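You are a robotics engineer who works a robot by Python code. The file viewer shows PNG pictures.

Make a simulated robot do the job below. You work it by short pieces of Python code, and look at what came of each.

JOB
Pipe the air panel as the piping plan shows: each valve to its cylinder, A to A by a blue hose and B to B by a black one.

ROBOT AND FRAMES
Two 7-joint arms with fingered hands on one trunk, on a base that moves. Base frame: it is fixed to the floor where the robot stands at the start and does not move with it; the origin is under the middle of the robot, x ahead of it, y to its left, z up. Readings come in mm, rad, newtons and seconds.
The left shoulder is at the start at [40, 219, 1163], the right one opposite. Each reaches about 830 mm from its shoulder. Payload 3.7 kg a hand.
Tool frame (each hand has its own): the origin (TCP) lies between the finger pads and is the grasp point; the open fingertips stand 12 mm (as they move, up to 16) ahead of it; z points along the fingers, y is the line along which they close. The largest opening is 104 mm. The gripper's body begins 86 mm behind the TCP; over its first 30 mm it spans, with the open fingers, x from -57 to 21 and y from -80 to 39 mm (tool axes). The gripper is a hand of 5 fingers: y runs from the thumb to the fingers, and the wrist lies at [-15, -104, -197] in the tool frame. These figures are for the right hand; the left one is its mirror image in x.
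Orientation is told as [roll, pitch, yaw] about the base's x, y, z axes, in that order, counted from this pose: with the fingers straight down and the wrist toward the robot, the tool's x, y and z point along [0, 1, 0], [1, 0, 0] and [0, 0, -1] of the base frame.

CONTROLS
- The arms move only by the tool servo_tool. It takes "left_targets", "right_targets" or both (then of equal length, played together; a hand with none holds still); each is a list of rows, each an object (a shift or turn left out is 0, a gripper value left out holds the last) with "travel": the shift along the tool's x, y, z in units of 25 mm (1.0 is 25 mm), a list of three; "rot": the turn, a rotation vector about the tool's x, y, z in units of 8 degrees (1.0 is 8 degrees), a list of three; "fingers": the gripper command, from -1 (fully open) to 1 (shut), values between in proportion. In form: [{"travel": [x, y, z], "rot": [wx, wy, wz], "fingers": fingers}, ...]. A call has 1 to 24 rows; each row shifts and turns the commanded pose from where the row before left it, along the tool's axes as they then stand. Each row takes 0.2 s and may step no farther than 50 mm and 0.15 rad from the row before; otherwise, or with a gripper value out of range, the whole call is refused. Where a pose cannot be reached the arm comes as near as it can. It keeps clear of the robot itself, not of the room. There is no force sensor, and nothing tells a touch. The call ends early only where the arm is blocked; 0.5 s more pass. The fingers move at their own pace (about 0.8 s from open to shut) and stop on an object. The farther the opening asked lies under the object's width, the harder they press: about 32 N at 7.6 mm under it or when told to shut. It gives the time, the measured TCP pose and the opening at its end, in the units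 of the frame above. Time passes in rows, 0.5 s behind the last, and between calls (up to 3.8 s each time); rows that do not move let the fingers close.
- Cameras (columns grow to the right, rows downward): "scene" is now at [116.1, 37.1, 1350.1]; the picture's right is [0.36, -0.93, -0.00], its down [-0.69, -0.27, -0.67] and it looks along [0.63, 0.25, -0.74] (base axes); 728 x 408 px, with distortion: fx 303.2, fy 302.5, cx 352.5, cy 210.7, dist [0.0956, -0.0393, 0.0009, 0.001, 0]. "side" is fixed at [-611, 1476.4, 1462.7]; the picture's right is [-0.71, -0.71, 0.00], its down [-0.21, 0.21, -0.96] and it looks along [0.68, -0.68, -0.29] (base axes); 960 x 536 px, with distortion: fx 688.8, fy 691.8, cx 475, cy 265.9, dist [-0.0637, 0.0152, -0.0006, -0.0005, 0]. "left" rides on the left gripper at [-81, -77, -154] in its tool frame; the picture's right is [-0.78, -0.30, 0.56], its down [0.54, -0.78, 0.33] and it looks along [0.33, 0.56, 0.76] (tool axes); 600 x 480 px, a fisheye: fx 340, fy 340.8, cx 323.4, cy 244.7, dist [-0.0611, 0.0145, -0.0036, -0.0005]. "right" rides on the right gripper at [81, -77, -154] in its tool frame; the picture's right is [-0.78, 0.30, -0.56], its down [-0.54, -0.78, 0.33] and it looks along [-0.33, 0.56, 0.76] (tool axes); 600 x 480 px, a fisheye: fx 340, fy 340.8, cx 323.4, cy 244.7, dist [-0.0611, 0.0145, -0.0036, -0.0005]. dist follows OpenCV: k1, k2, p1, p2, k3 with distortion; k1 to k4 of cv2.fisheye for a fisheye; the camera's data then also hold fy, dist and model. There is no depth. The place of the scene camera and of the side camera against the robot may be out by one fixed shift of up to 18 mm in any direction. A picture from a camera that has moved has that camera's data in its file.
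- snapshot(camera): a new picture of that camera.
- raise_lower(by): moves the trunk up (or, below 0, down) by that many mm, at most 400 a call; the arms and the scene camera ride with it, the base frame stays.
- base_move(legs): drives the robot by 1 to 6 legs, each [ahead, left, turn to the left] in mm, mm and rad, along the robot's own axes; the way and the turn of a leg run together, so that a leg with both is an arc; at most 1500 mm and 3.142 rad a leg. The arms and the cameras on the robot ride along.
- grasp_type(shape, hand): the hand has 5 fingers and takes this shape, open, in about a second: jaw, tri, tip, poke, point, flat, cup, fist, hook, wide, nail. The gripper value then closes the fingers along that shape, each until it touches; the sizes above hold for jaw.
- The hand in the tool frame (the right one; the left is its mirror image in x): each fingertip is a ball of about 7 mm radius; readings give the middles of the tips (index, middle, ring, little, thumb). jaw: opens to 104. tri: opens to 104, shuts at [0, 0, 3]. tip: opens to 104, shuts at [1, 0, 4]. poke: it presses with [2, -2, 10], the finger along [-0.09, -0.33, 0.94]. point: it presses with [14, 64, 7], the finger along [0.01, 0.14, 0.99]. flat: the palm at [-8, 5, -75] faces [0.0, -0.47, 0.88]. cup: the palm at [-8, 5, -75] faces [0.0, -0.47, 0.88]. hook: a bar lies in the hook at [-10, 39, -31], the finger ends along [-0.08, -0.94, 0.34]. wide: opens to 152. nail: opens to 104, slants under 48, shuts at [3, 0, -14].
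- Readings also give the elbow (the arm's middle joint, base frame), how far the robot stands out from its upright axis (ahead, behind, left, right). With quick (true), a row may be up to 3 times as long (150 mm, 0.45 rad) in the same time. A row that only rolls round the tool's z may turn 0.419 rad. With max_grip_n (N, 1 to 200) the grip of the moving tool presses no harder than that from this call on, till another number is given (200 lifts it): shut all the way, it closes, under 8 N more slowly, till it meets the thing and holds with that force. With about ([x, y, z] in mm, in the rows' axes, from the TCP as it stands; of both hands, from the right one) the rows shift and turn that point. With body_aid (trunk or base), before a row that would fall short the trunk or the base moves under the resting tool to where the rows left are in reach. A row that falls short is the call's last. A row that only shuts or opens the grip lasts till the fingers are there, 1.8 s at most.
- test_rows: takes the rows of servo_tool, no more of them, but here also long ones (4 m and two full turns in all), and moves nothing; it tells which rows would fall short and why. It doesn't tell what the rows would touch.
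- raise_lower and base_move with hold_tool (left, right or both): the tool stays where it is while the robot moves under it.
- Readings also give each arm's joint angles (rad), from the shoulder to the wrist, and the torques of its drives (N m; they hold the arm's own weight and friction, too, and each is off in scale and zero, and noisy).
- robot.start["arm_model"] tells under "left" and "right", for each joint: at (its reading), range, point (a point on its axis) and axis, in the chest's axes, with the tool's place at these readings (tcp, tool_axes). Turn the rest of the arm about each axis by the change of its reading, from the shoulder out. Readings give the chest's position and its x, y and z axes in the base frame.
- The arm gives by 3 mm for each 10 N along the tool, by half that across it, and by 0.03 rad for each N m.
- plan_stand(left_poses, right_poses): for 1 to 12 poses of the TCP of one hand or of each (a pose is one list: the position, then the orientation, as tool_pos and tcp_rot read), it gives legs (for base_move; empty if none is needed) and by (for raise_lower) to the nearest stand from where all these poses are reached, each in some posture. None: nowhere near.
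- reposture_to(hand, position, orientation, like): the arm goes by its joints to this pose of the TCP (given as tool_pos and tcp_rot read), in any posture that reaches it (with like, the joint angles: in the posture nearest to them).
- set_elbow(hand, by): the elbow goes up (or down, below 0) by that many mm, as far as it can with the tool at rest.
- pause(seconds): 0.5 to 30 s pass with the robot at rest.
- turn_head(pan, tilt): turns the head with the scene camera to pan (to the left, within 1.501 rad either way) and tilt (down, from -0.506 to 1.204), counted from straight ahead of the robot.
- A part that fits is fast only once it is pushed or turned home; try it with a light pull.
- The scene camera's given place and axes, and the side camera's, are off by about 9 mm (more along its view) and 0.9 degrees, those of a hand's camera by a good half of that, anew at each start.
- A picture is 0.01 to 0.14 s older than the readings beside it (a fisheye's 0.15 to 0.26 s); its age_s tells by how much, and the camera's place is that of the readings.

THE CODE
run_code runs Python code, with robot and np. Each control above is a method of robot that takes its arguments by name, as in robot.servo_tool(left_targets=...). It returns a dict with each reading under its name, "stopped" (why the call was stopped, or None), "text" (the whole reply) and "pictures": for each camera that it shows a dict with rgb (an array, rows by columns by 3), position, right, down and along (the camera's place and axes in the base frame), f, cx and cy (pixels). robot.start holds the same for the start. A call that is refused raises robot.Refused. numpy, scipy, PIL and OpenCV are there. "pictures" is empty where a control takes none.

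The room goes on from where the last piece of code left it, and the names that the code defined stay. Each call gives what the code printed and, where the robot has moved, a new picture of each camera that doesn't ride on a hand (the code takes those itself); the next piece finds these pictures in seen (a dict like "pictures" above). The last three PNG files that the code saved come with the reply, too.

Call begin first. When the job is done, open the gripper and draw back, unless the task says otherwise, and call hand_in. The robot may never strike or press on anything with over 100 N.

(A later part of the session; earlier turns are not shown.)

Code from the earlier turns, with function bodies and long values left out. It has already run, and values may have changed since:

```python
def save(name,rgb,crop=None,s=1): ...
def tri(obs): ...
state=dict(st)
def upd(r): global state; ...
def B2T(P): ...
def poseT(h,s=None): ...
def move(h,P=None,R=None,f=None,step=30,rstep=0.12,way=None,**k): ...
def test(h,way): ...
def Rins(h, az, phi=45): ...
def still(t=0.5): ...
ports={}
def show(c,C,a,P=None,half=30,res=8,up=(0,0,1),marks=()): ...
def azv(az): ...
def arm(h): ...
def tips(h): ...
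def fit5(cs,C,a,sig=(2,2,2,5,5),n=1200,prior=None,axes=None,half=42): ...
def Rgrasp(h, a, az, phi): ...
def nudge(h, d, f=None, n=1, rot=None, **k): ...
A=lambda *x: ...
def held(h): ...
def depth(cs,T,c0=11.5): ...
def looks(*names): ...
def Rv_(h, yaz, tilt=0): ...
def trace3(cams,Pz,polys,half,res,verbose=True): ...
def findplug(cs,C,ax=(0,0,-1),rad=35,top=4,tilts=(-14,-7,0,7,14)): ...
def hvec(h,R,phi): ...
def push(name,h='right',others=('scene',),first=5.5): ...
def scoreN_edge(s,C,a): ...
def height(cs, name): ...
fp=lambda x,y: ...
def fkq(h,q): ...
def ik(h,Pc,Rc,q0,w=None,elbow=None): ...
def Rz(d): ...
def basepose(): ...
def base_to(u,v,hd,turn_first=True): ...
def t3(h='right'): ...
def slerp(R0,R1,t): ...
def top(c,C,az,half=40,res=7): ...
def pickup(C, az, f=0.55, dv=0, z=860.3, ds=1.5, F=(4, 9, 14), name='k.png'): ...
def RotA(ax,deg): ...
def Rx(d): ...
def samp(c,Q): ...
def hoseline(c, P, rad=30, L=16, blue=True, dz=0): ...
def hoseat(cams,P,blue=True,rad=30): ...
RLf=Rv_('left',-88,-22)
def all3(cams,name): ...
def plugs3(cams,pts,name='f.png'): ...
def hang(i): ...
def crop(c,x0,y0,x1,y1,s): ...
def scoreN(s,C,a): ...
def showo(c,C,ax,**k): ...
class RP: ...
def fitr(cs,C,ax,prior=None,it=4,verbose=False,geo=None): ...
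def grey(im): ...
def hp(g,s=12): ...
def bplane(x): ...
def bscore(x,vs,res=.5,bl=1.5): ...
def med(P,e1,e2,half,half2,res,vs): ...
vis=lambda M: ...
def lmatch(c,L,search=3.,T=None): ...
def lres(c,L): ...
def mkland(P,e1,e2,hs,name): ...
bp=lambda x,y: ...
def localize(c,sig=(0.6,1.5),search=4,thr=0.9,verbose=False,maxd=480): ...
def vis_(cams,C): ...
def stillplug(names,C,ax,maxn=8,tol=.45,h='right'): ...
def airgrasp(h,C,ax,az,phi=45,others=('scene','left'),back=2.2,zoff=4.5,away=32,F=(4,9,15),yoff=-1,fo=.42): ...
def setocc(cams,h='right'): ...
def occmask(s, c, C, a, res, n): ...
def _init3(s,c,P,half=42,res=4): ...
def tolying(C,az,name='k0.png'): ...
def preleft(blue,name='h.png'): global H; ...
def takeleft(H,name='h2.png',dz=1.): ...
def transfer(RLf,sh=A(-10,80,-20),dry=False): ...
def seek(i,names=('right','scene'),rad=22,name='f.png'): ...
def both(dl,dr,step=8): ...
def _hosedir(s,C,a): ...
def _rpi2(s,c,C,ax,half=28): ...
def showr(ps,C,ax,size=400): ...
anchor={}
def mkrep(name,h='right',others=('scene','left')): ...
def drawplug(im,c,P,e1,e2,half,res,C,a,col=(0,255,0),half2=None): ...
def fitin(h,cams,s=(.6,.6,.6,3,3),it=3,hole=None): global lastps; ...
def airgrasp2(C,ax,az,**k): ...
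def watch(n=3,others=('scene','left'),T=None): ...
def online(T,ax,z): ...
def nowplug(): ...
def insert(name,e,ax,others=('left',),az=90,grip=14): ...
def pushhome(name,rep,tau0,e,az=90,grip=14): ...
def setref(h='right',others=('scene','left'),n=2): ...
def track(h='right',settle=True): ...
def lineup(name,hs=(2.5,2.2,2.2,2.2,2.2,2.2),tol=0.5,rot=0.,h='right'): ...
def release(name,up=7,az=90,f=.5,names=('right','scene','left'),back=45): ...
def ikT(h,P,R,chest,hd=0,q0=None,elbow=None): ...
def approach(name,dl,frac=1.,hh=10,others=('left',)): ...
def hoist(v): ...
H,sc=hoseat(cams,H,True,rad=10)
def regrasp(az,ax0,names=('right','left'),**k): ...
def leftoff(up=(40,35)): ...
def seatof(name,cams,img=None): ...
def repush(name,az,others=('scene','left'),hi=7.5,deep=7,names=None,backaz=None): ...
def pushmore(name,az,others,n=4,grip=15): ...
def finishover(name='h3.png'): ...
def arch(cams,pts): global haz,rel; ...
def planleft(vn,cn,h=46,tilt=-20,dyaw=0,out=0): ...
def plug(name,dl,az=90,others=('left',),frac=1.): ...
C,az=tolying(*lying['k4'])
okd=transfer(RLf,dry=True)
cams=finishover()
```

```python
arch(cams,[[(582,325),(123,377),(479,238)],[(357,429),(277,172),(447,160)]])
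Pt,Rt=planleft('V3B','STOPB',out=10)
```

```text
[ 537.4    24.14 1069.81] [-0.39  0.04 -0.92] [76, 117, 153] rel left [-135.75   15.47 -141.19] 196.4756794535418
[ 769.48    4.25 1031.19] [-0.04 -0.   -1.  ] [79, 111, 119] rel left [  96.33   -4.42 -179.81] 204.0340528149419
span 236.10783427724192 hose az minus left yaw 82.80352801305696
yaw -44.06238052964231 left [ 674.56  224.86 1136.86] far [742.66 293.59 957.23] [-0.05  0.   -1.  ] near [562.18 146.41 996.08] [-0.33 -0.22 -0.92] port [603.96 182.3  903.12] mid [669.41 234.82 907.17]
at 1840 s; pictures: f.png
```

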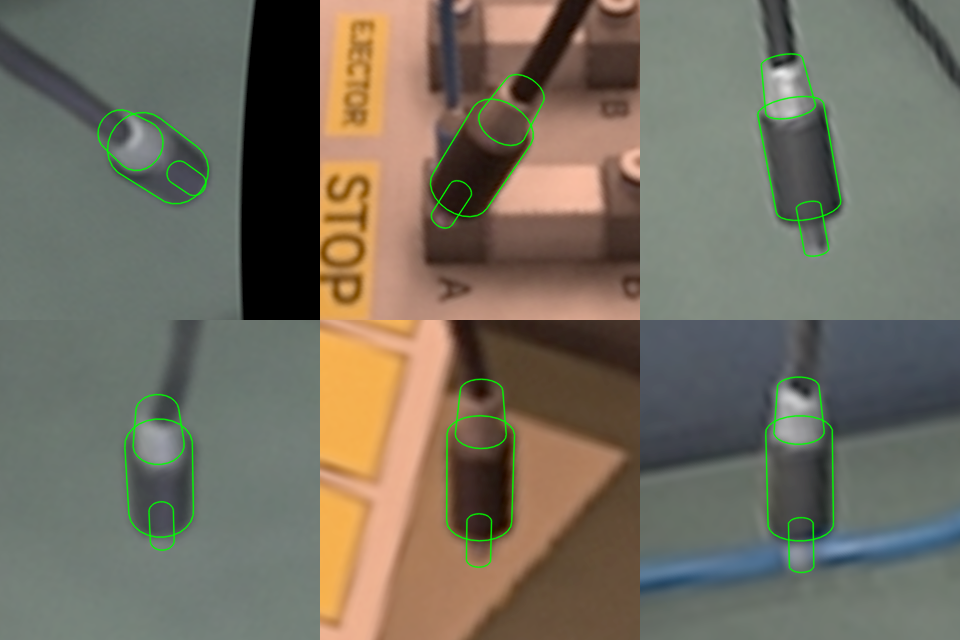

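```python
cr,cs_=cams[1],cams[2]
for nm,a,b in (('top right',(262.5,39.5),(398,77.5)),('bottom right',(267,234),(394,211)),('bottom left',(104,217),(219,211.5))):
    print(nm,tri([(cr,np.array(a,float)),(cs_,np.array(b,float))]))
def handpts(P,R):
    pts={'knuckle':A(6,45,-50),'back':A(-10,39,-90),'back2':A(-40,39,-100),'wrist':A(-15,-104,-197),'cam':A(81,-77,-154),'thumbbase':A(5,-60,-85)}
    return {k:np.round(P+R@v) for k,v in pts.items()}
T=ports['V3B']
for az_ in (120,130): print(az_,handpts(T+A(8,6,50)-30*azv(az_),Rins('right',az_,45)),handpts(T+A(0,0,12),Rins('right',az_,45)))
```

```text
top right (array([ 968.68,   86.1 , 1113.56]), [0.2, 0.2])
bottom right (array([819.84,  84.92, 854.14]), [1.6, 1.0])
bottom left (array([816.05, 508.65, 853.24]), [0.4, 0.4])
120 {'knuckle': array([ 812.,  263., 1001.]), 'back': array([ 827.,  226., 1018.]), 'back2': array([ 841.,  201., 1004.]), 'wrist': array([ 743.,   86., 1090.]), 'cam': array([ 717.,  184., 1127.]), 'thumbbase': array([ 734.,  188., 1025.])} {'knuckle': array([789., 283., 963.]), 'back': array([804., 246., 980.]), 'back2': array([818., 221., 966.]), 'wrist': array([ 720.,  106., 1052.]), 'cam': array([ 694.,  204., 1089.]), 'thumbbase': array([711., 208., 987.])}
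130 {'knuckle': array([ 817.,  275., 1001.]), 'back': array([ 837.,  241., 1018.]), 'back2': array([ 856.,  220., 1004.]), 'wrist': array([ 779.,   89., 1090.]), 'cam': array([ 736.,  181., 1127.]), 'thumbbase': array([ 753.,  188., 1025.])} {'knuckle': array([789., 292., 963.]), 'back': array([810., 258., 980.]), 'back2': array([828., 237., 966.]), 'wrist': array([ 752.,  106., 1052.]), 'cam': array([ 709.,  198., 1089.]), 'thumbbase': array([725., 205., 987.])}
at 1840 s; pictures: none, as the robot has not moved
```

```python
move('left',way=[(A(650,100,1250),slerp(poseT('left')[1],Rt,.5)),(A(Pt[0]-45,Pt[1]-45,1250),Rt)],step=14,rstep=.05)
base_to(175,235,0)
move('left',way=[(A(Pt[0],Pt[1]-8,1240),Rt),(Pt,Rt)],step=12); arm('left')
az=130; T=ports['V3B']
way=[(A(720,60,1050),Rins('right',110,45)),(T+A(30,-75,75),Rins('right',124,45))]
s=test('right',way+[(T+A(8,6,50)-30*azv(az),Rins('right',az,45)),(T+A(0,0,12),Rins('right',az,45))]); print(s.split('\n')[0])
if s.startswith('every'):
    move('right',way=way,step=25); arm('right'); still(1)
    C,ax=seek(1,names=('right','scene','left'),rad=12)
```

```text
base (array([ 175.42,  236.86, 1172.1 ]), np.float64(0.037856153406182674)) [542.0, 337.0, 428.0, 576.0]
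miss left [3.56 2.95 0.96] 0.2
left q [ 2.29  0.54 -2.06  1.92  1.37 -0.47  0.91] elbow [ 428.66  603.44 1348.9 ] tcp [ 671.    221.91 1135.9 ] w 0.0
every row is in reach
miss right [-4.48  0.51  0.23] 0.3
right q [ 1.08  0.26 -0.59  1.    1.48 -1.33  0.05] elbow [ 492.96  -53.99 1041.3 ] tcp [769.35 211.82 986.  ] w 29.1
expected [741.36 291.11 958.05] [-0.05  0.   -1.  ] found [743.89 294.12 961.38] [-0.04  0.   -1.  ] [91, 97, 69]
[745.   294.34 960.16] [ 0.04  0.03 -1.  ] [0.5, 1.28, 0.85]
at 1854 s; pictures: scene, side, e_f.png, f.png
```

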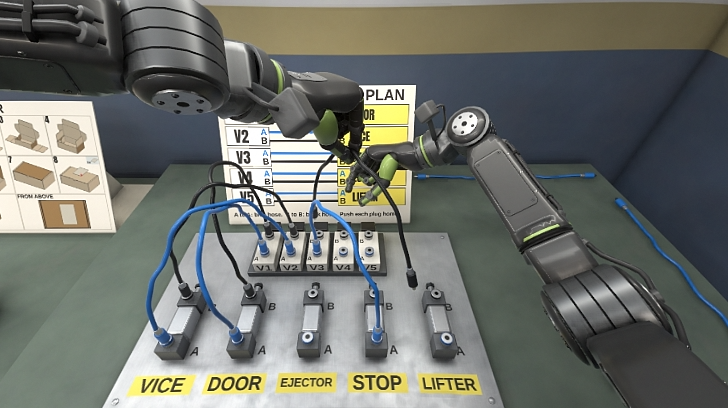

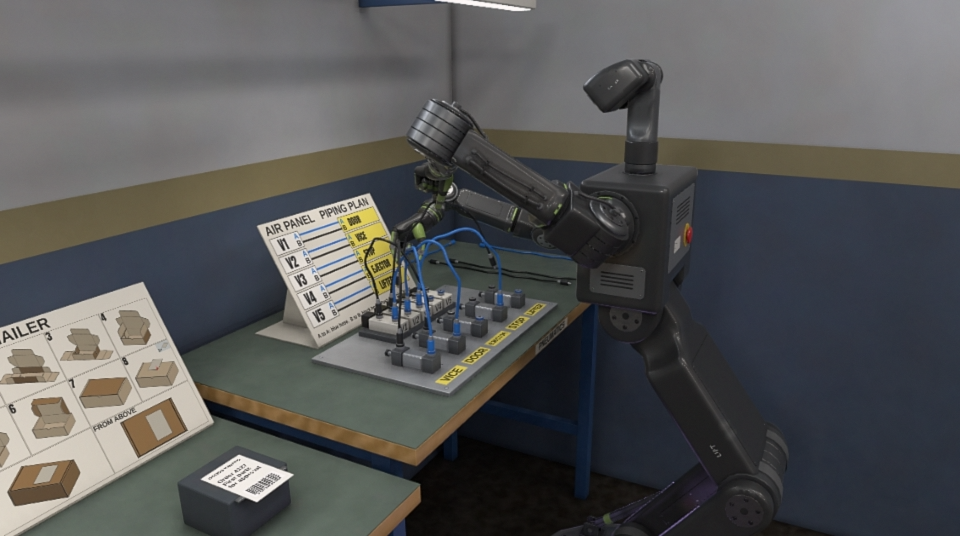

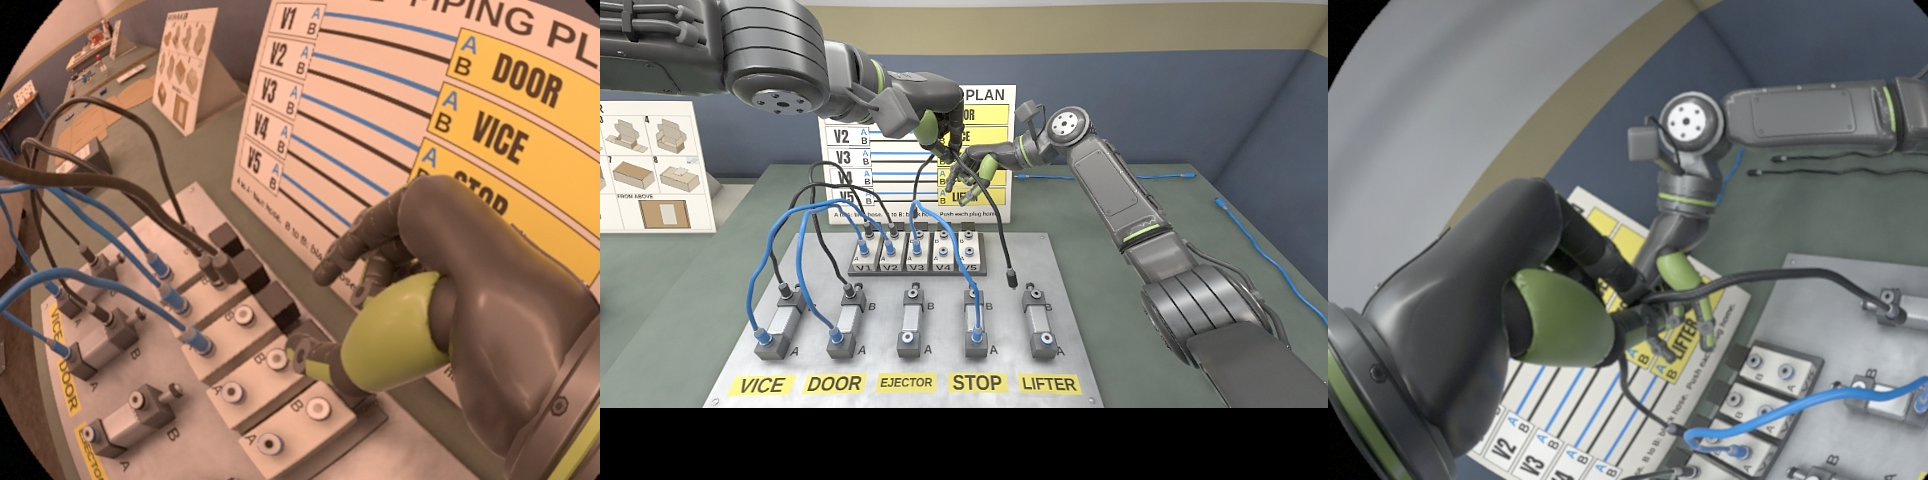

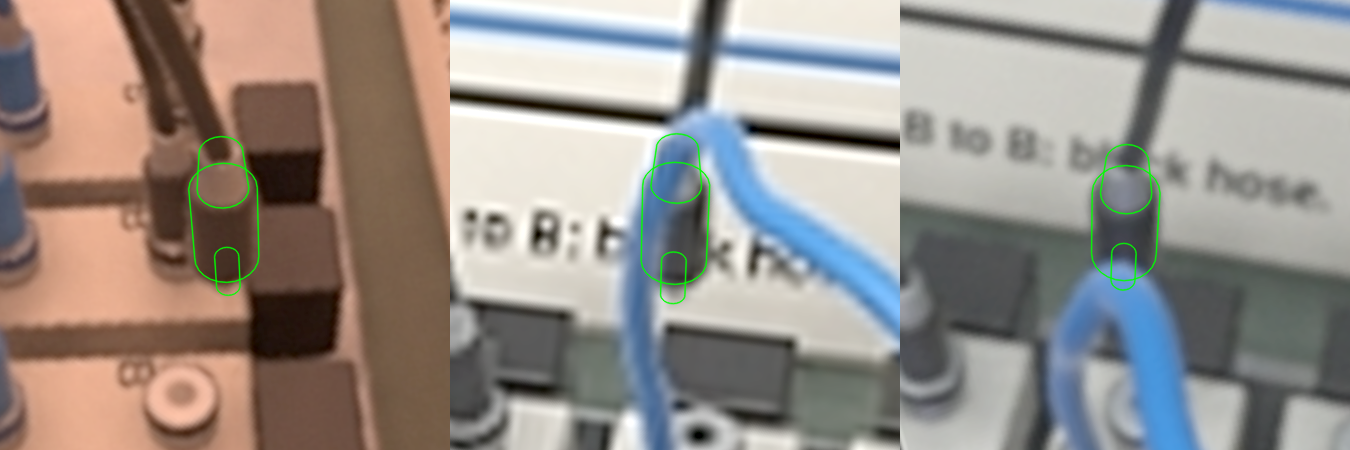

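```python
nudge('left',A(-7,-6,-3),n=3); still(1.5)
cams=looks('right','left'); setocc(cams); C,ax,f=fit5(cams,C+A(-7,-6,-3),ax,(2,2,2,3,3)); C,ax,f,ps=fitr(cams,C,ax); print(C,ax,f); ax0=ax.copy()
save('f.png',np.hstack([show(c,C,ax,half=32,res=5) for c in cams]))
ok=False
if max(f)<1.0 and ax[2]<-.99:
    ok=airgrasp2(C,ax,az,others=('left',),zoff=5.0,back=2.8,F=(4,8,10)); print(ok); arm('right')
```

```text
[738.45 288.64 956.01] [ 0.01  0.02 -1.  ] [0.58, 0.75]
near [738.27 287.63 956.62] (array([19.83, -1.38, 27.78]), 49.6, -2.8) [0.81, 0.79]
in [738.64 288.38 956.07] (array([-2.86, -0.53,  8.28]), 46.4, -1.6) [0.5, 0.82]
in [738.64 288.55 955.78] (array([-2.95, -1.55,  7.06]), 46.5, -1.4) [0.61, 0.75]
in [738.63 288.54 955.67] (array([-1.22, -0.72,  7.2 ]), 46.1, -1.5) [0.56, 0.8]
in [738.64 288.59 955.66] (array([-2.46, -0.44,  7.23]), 46.4, -1.2) [0.6, 0.81]
F 4 [  0.8  11.5   4.2   0.5 -13.1   3.3] 7.0
F 8 [  0.3  10.3   3.5   0.1 -12.3   2.9] 6.2
F 10 [  2.2  10.4   4.9   0.1 -12.3   2.9] 4.1
held [array([-1.11, -2.39,  7.24]), 44.5, -2.9] [0.7, 0.78]
anchor 4.318660046040012
True
right q [ 1.03  0.14 -0.63  1.01  1.45 -1.27  0.02] elbow [ 490.3   -11.03 1022.7 ] tcp [741.48 286.22 962.1 ] w 4.7
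at 1871 s; pictures: scene, side, f.png, g.png
```

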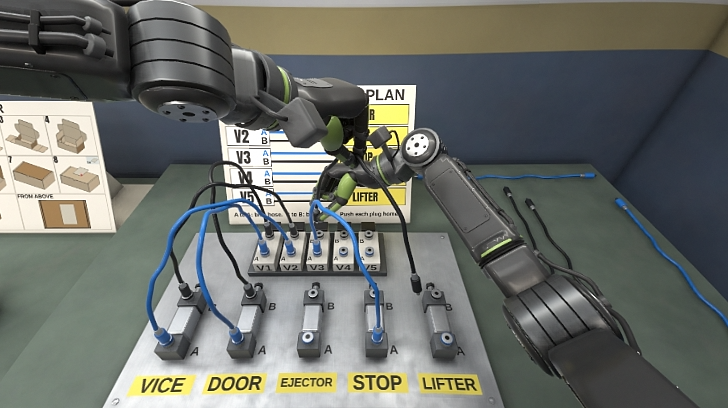

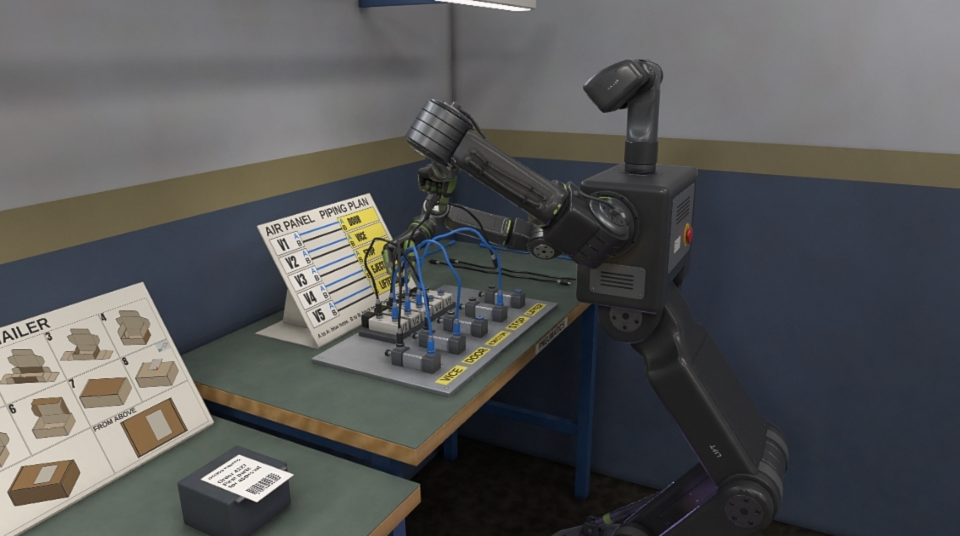

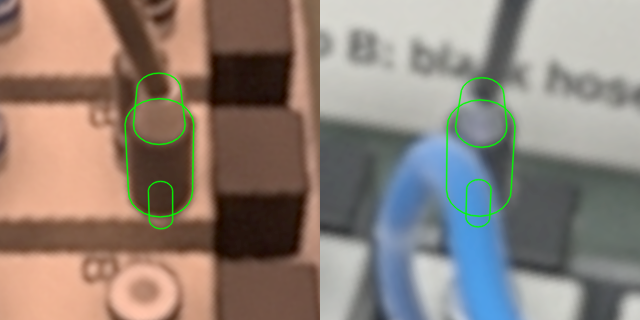

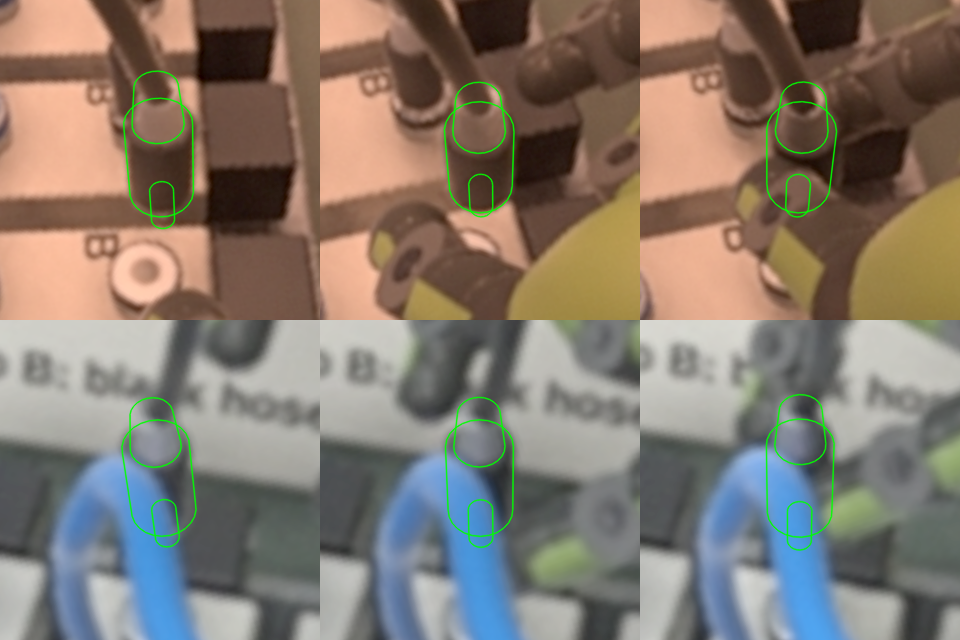

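```python
PL,RL=poseT('left'); move('left',PL,Rz(12)@RL,rstep=.05)
C,ax=approach('V3B',A(4,6,-28),1,others=('left',)); print(tips('right')[0].ravel())
```

```text
ref 1874.7 [ 0.01 -0.03 -1.  ] [array([-0.68, -1.13,  7.01]), 46.1, -3.3] [0.43, 0.47] [ 2.29 -0.89  4.15] -4.1
ref 1875.8 [ 0.01 -0.03 -1.  ] [array([-0.65, -1.24,  6.81]), 46.2, -3.5] [0.42, 0.44] [ 2.32 -0.98  3.96] -4.1
[  2.2  10.4   4.9   2.4 -12.4   3.4]
at 1876 s; pictures: scene, side, r.png
```

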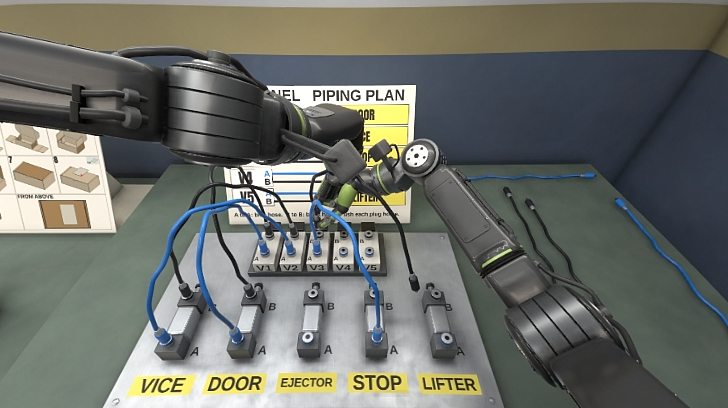

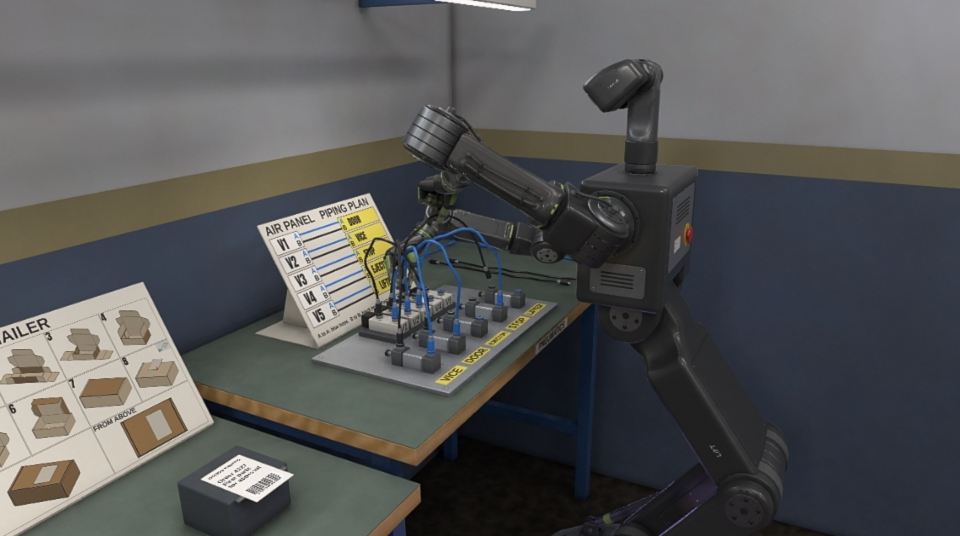

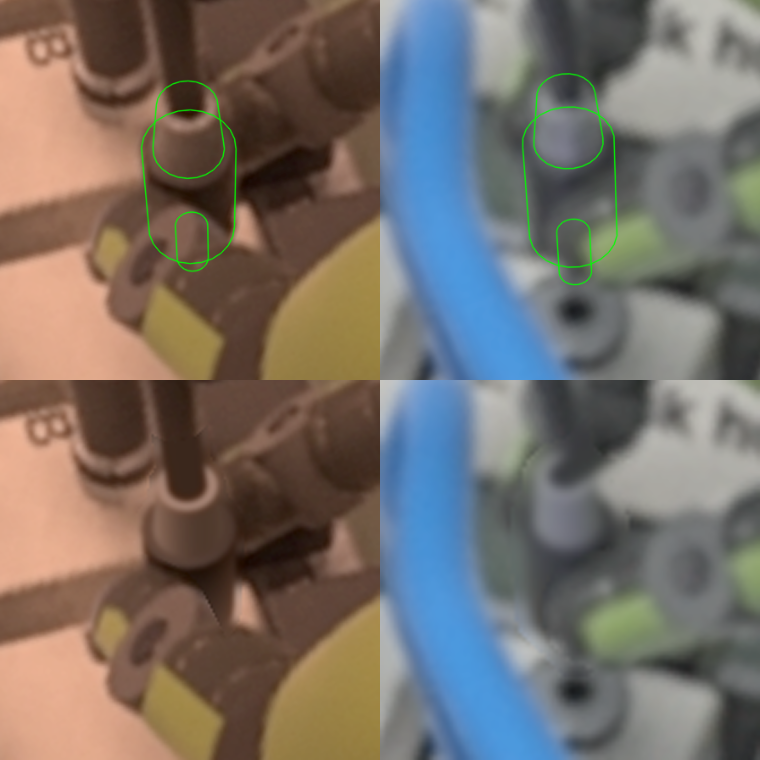

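```python
def finishplug(name,az,others):
    for k in range(2):
        if held('right')<18: print('weak grip',tips('right')[0].ravel()); return False
        e,ax=lineup(name,tol=.65)
        if np.hypot(*e[:2])<.8: return insert(name,e,ax,others=others,az=az)
        if k==0: anchor['right']=None; setref(others=others)
    return False
print(finishplug('V3B',az,('left',)))
```

```text
start [ 0.01 -0.03 -1.  ] [array([-0.66, -1.17,  6.91]), 46.2, -3.4] [0.41] [ 0.2   0.07 10.16]
1877.0 [ 0.01 -0.02 -1.  ] [45.8, -3.4] [0.51] off line [-0.36 -1.05  3.08]
1878.0 [ 0.01 -0.02 -1.  ] [45.7, -3.2] [0.48] off line [-0.02 -0.74  2.81]
1879.3 [ 0.01 -0.02 -1.  ] [45.8, -3.1] [0.49] off line [0.41 0.03 2.32]
a by hand [ 0.78  0.14 -2.08] seen [ 0.19 -0.12 -2.72] ax [-0.02 -0.06 -1.  ] [array([-0.84, -0.85,  7.68]), 46.5, -5.7] F [ 0.91  1.67 -2.31] [  2.2  10.4   4.9   2.4 -12.4   3.4]
p0 by hand [-1.16 -0.72 -5.41] seen [ 0.13 -0.   -5.62] ax [ 0.03 -0.03 -1.  ] [array([-1.05, -0.38,  7.84]), 46.9, -3.0] F [-0.47 -0.14 -6.63] [  2.2   9.4   4.3   2.4 -12.4   3.4]
p1 by hand [ 1.86  0.71 -7.93] seen [-0.22 -0.25 -7.28] ax [-0.06 -0.07 -1.  ] [array([-0.6 , -0.66,  7.44]), 45.3, -8.4] F [  0.41   1.56 -12.13] [  0.7   9.5   3.6   2.3 -11.8   2.3]
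p2 by hand [ -1.04  -0.83 -11.61] seen [ -0.09  -0.4  -11.26] ax [-0.02 -0.03 -1.  ] [array([-0.44, -0.63,  7.03]), 45.6, -5.5] F [  0.95  -0.88 -15.37] [  0.9   8.5   4.    1.7 -11.7   2.9]
p3 by hand [  0.62  -1.26 -14.56] seen [ -0.37  -0.48 -12.13] ax [-0.03 -0.05 -1.  ] [array([ 2.2 , -0.31,  6.28]), 45.9, -6.7] F [  0.78  -0.77 -15.82] [  0.9   8.5   4.    4.2 -12.2   3.7]
p4 by hand [  0.33  -1.18 -16.29] seen [ -1.09  -2.32 -15.8 ] ax [-0.07 -0.17 -0.98] [array([3.31, 0.01, 7.15]), 49.9, -12.8] F [  1.46  -0.02 -16.9 ] [  0.9   8.5   4.    6.5 -11.6   2.7]
True
at 1888 s; pictures: scene, side, l.png, p.png
```

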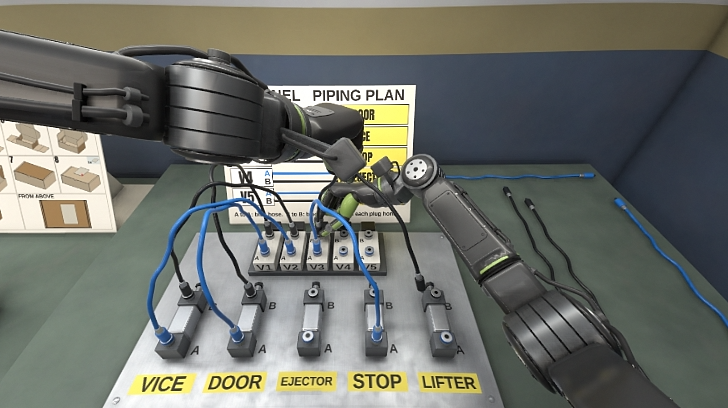

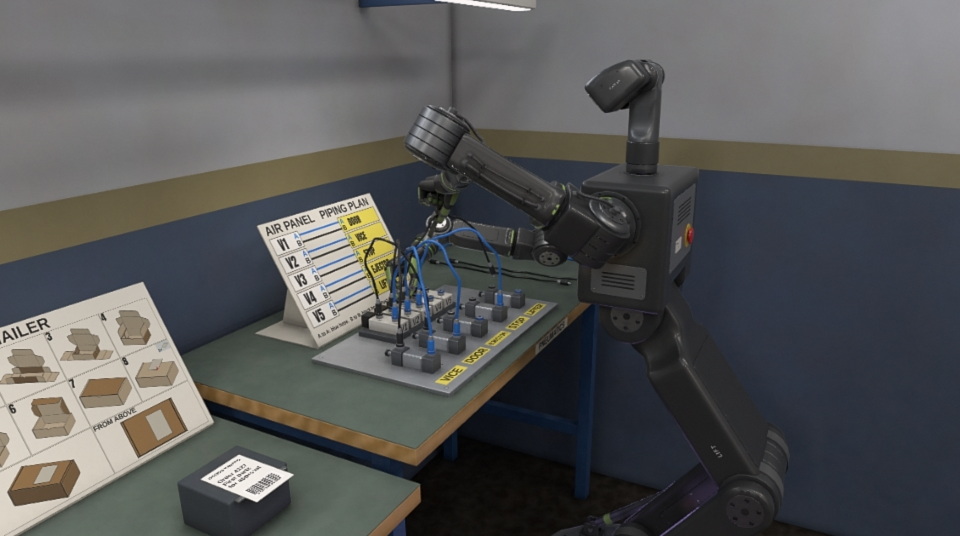

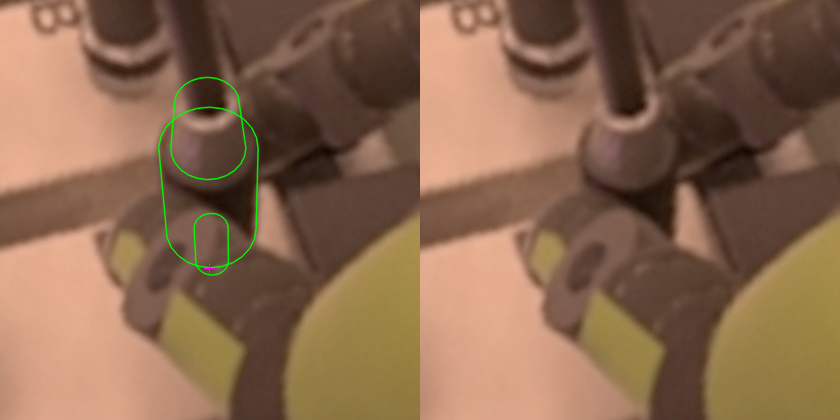

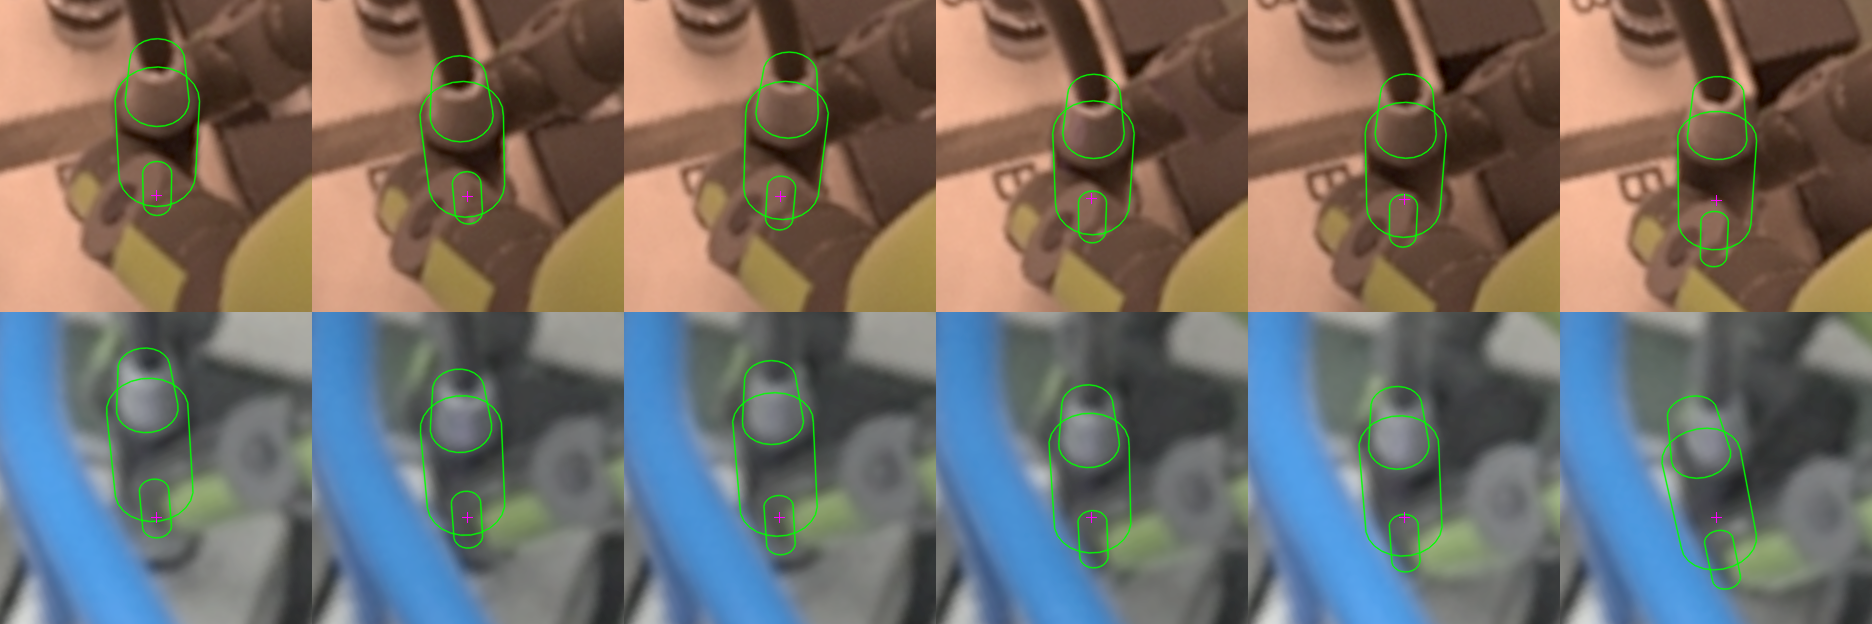

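```python
cams=release('V3B',up=5,az=az,names=('right','left'))
upd(robot.set_elbow(hand='right',by=40)); arm('right'); print(hang(0),poseT('left')[0])
```

```text
V3B seated [ 0.09  0.2  10.01] [ 0.   -0.02 -1.  ] [0.5, 0.64]
right q [ 1.2   0.28 -1.07  0.84  1.94 -1.09 -0.21] elbow [ 504.34  -48.89 1068.9 ] tcp [767.28 246.44 941.1 ] w 28.3
(array([576.23, 122.35, 963.44]), array([-0.28, -0.28, -0.92])) [ 668.96  222.75 1104.6 ]
at 1894 s; pictures: scene, side, s.png
```

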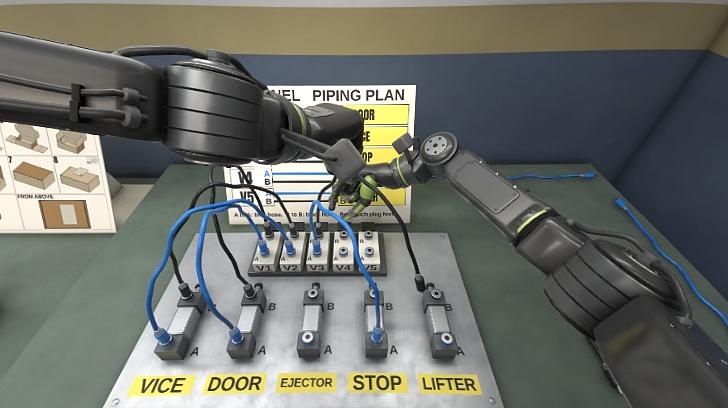

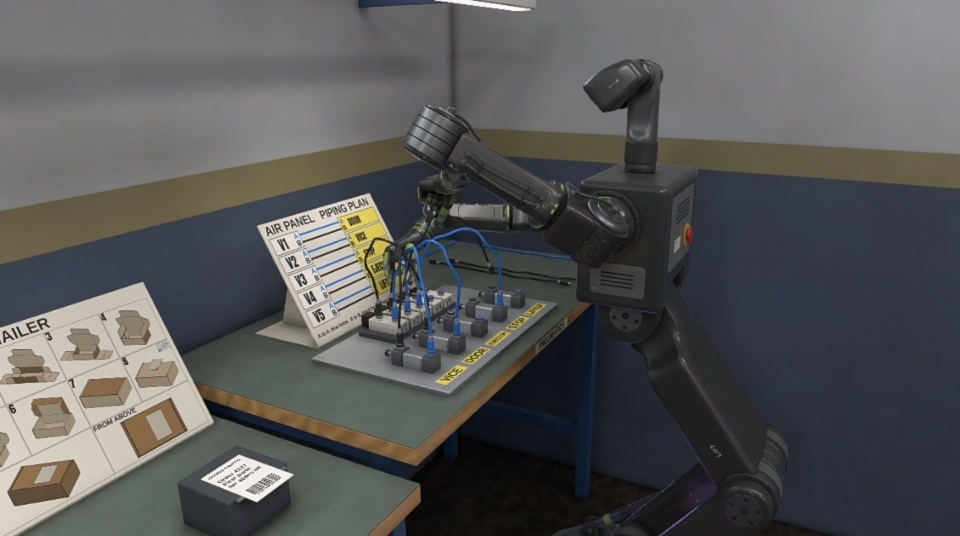

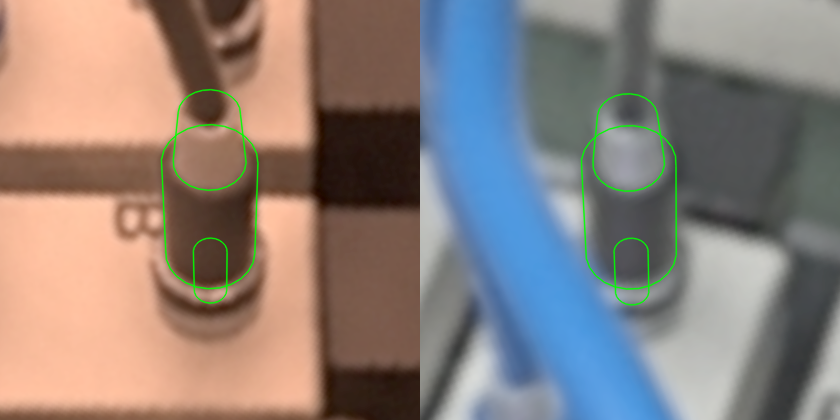

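```python
move('right',way=[(A(775,170,990),Rins('right',122,45)),(A(690,60,1010),Rins('right',115,45))],step=25)
PL,RL=poseT('left'); move('left',A(672,229,1094),Rz(-10)@RL,rstep=.05,step=8)
az=118; C0=hang(0)[0]; T=ports['STOPB']; print(hang(0))
move('right',C0+A(0,0,30)-75*azv(az),Rins('right',az,45),step=25); 
if B2T(state['right_elbow'])[2]>1090: upd(robot.set_elbow(hand='right',by=float(1050-B2T(state['right_elbow'])[2])))
arm('right'); still(1)
C,ax=seek(0,names=('right','scene','left'),rad=16)
Rg=Rgrasp('right',ax,az,45); print(test('right',[(C,Rg),(T+A(0,0,12),Rins('right',az,45))]).split('\n')[0])
```

```text
(array([563.82, 146.73, 951.42]), array([-0.32, -0.23, -0.92]))
right q [ 0.67  1.04 -0.61  1.91  1.81 -1.03  0.32] elbow [ 329.89 -248.4  1046.9 ] tcp [598.4   81.92 982.5 ] w 28.3
expected [563.73 146.45 951.72] [-0.32 -0.23 -0.92] found [582.28 139.78 939.01] [-0.37 -0.24 -0.9 ] [69, 139, 64]
[583.93 139.25 936.47] [-0.25 -0.24 -0.94] [0.4, 0.67, 0.37]
every row is in reach
at 1902 s; pictures: scene, side, e_f.png, f.png
```

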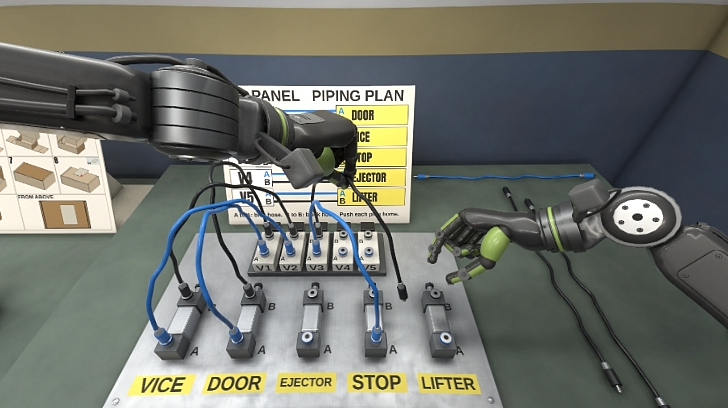

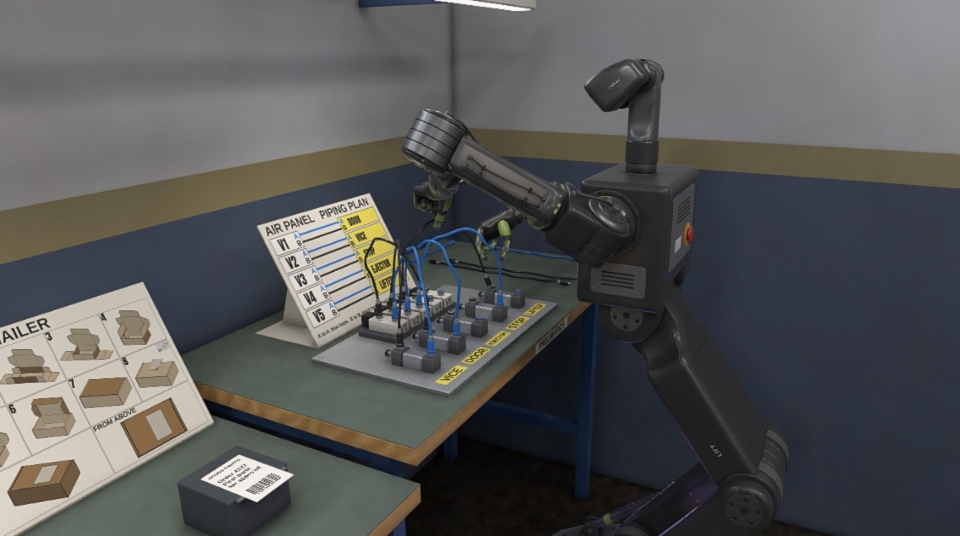

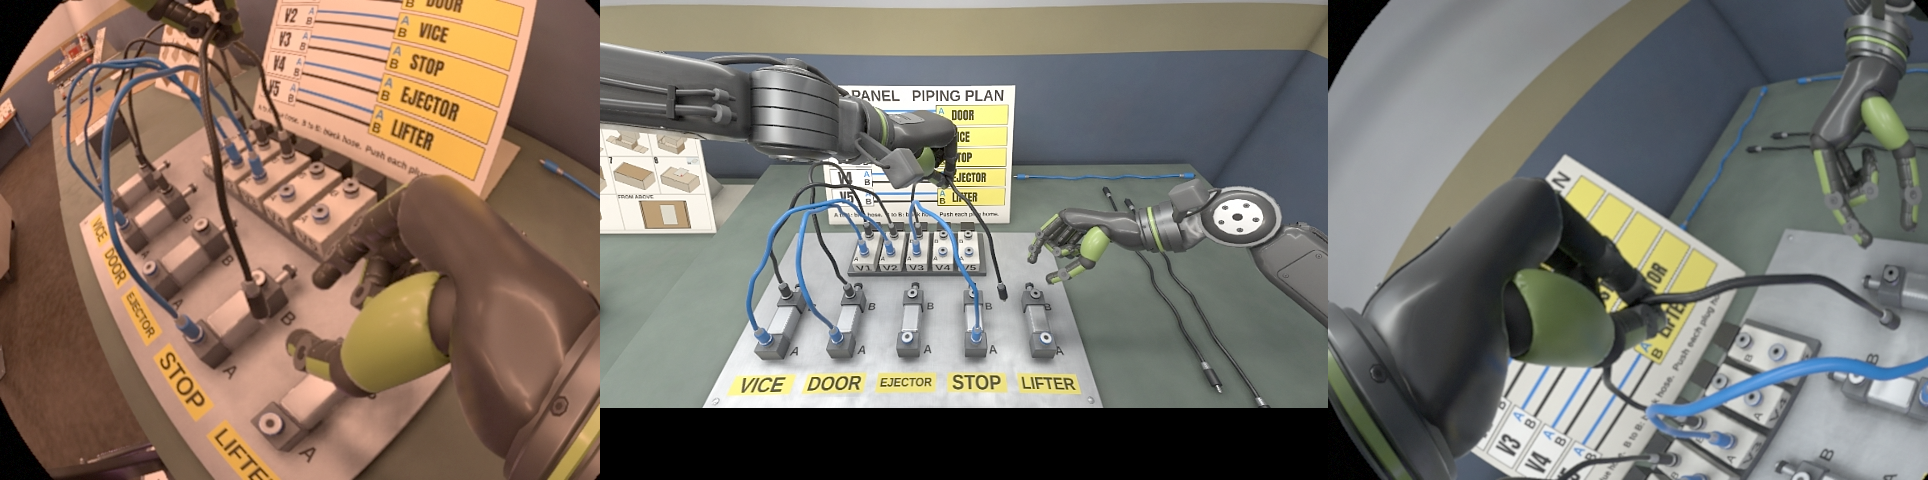

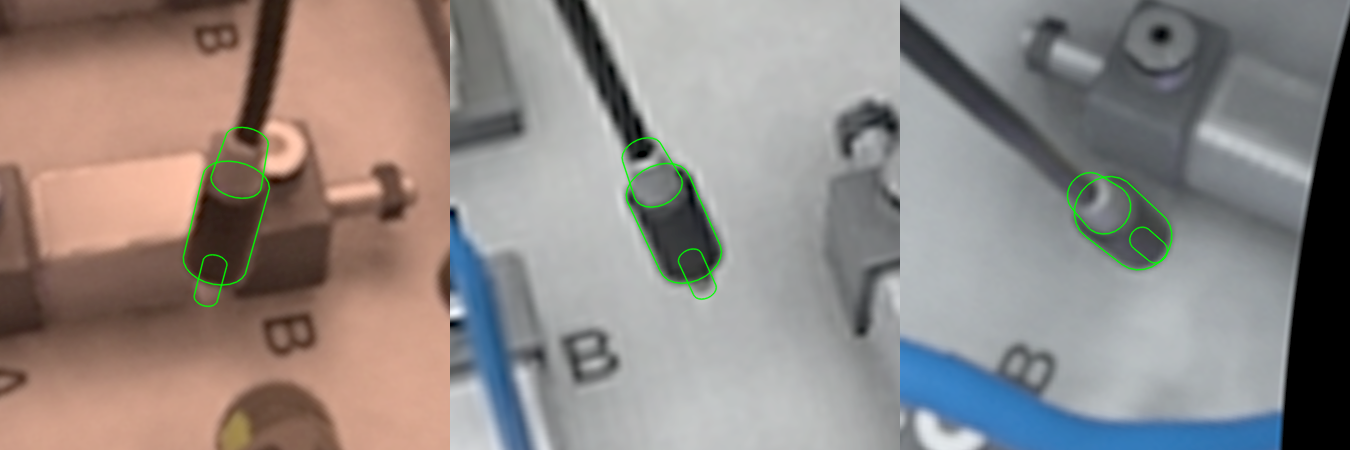

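```python
az=124; ax0=ax.copy()
ok=airgrasp2(C,ax,az,others=('scene','left'),zoff=5.0,back=2.8,F=(4,8,10)); print(ok); arm('right')
if ok:
    PL,RL=poseT('left'); move('left',PL,Rz(12)@RL,rstep=.05)
    C,ax=approach('STOPB',A(0,-2,0),.9,others=('left',)); print(tips('right')[0].ravel())
```

```text
near [584.08 139.53 936.28] (array([21.22, -1.18, 30.27]), 45.4, -0.4) [0.32, 0.66, 0.41]
in [584.04 139.65 936.24] (array([ 0.23, -2.59,  7.9 ]), 45.5, -0.3) [0.35, 0.75, 0.41]
in [584.02 139.65 936.21] (array([-1.71, -0.79,  6.63]), 45.3, -0.2) [0.38, 0.74, 0.4]
F 4 [  1.   10.3   3.8   0.2 -14.5   2.2] 8.9
F 8 [  1.   10.3   3.8  -0.4 -13.    3.3] 7.5
F 10 [  1.   10.3   3.8  -0.4 -13.    3.3] 7.5
held [array([-1.22, -1.67,  7.53]), 45.4, -0.5] [0.62, 0.76, 0.4]
anchor 4.475570523011897
True
right q [ 0.9   0.78 -0.86  1.78  1.62 -1.34  0.57] elbow [ 407.77 -193.06 1034.8 ] tcp [587.2  138.68 941.8 ] w 8.1
ref 1915.1 [-0.05  0.01 -1.  ] [array([-0.72, -1.98,  7.56]), 42.8, -0.8] [0.59, 0.53] [ 2.08 -1.93  4.55] -4.1
ref 1915.7 [-0.06  0.   -1.  ] [array([-0.78, -2.1 ,  7.58]), 42.7, -1.3] [0.63, 0.46] [ 2.01 -2.01  4.56] -4.1
[  1.4   8.7   3.7   0.3 -13.8   3.1]
at 1916 s; pictures: scene, side, g.png, r.png
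```

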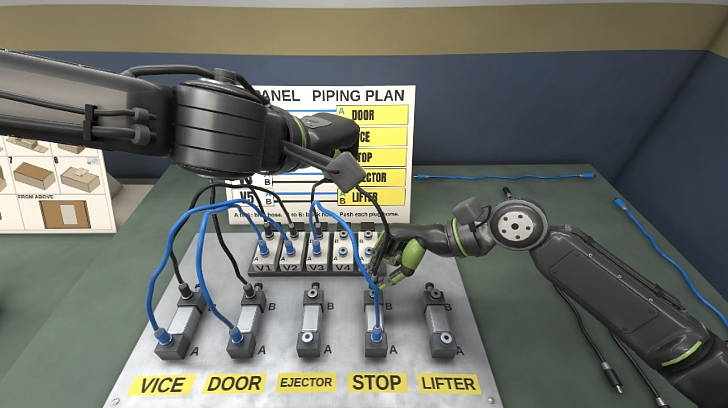

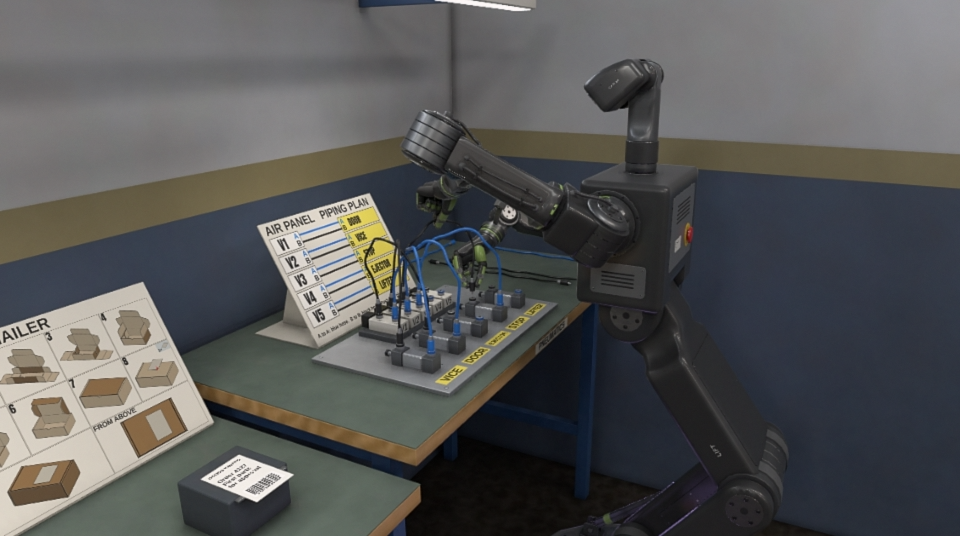

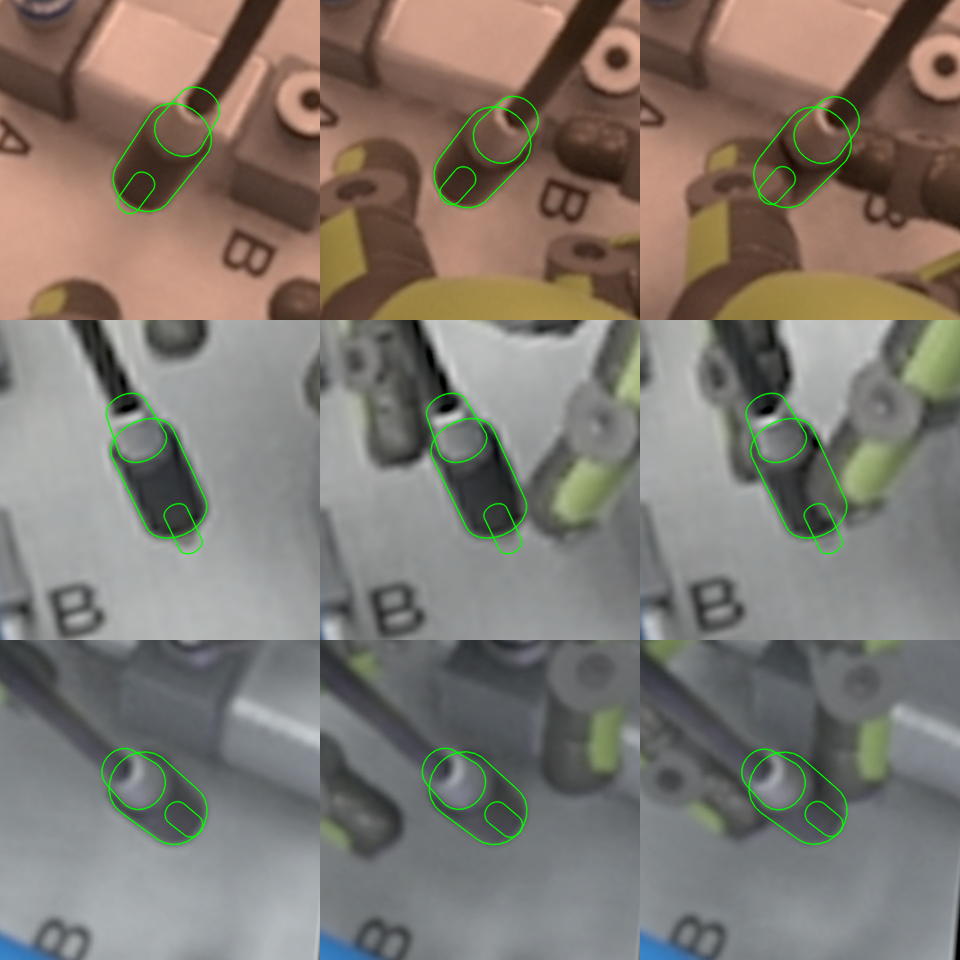

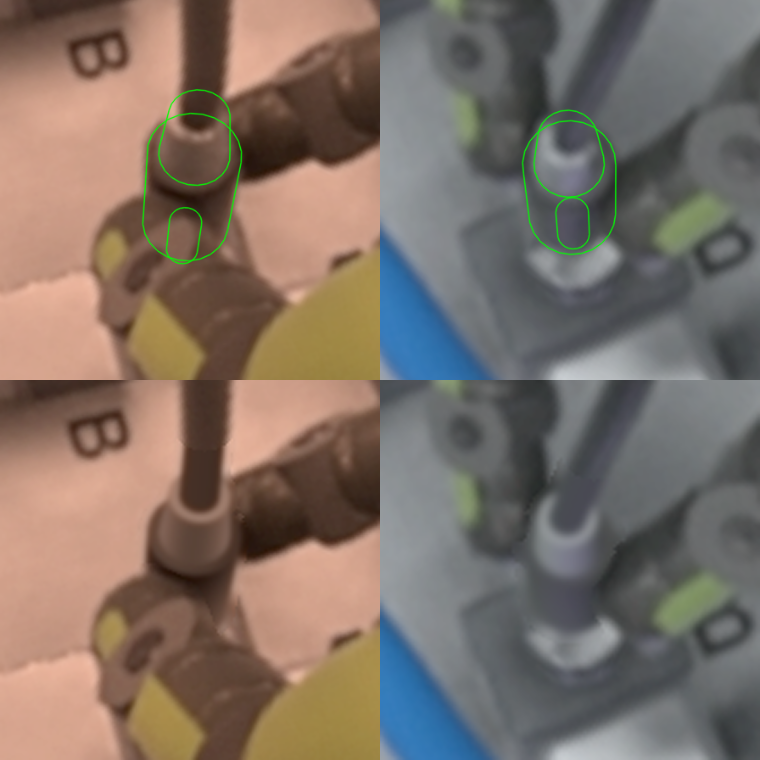

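```python
print(finishplug('STOPB',az,('left',)))
```

```text
start [-0.06  0.01 -1.  ] [array([-0.73, -2.06,  7.59]), 42.5, -1.3] [0.6] [-1.85  1.56  9.33]
1916.9 [-0.08 -0.01 -1.  ] [43.0, -2.5] [0.56] off line [-1.49  0.24  1.93]
1919.4 [-0.08  0.   -1.  ] [42.2, -2.3] [0.63] off line [-0.92  0.18  2.9 ]
1921.0 [-0.07  0.03 -1.  ] [41.3, -1.1] [0.75] off line [-0.7   0.86  2.86]
1922.0 [-0.07  0.03 -1.  ] [41.4, -0.6] [0.69] off line [0.59 1.32 2.76]
1923.0 [-0.08  0.04 -1.  ] [40.6, -0.8] [0.8] off line [0.22 0.07 2.63]
a by hand [-0.19  0.47 -2.09] seen [-0.93  1.36 -0.46] ax [-0.1   0.03 -0.99] [array([ 1.66, -1.84,  7.6 ]), 40.6, -2.3] F [-1.77 -0.35 -2.95] [  1.7   8.6   3.5   0.  -12.    2.7]
a2 by hand [-0.64  0.66 -0.95] seen [-2.1   1.75 -0.43] ax [-0.15  0.07 -0.99] [array([ 2.27, -2.04,  7.71]), 37.1, -3.5] F [-1.41  0.79 -5.93] [  1.7   8.6   3.5   0.  -12.    2.7]
not entered?
False
at 1926 s; pictures: scene, side, l.png, p.png
```

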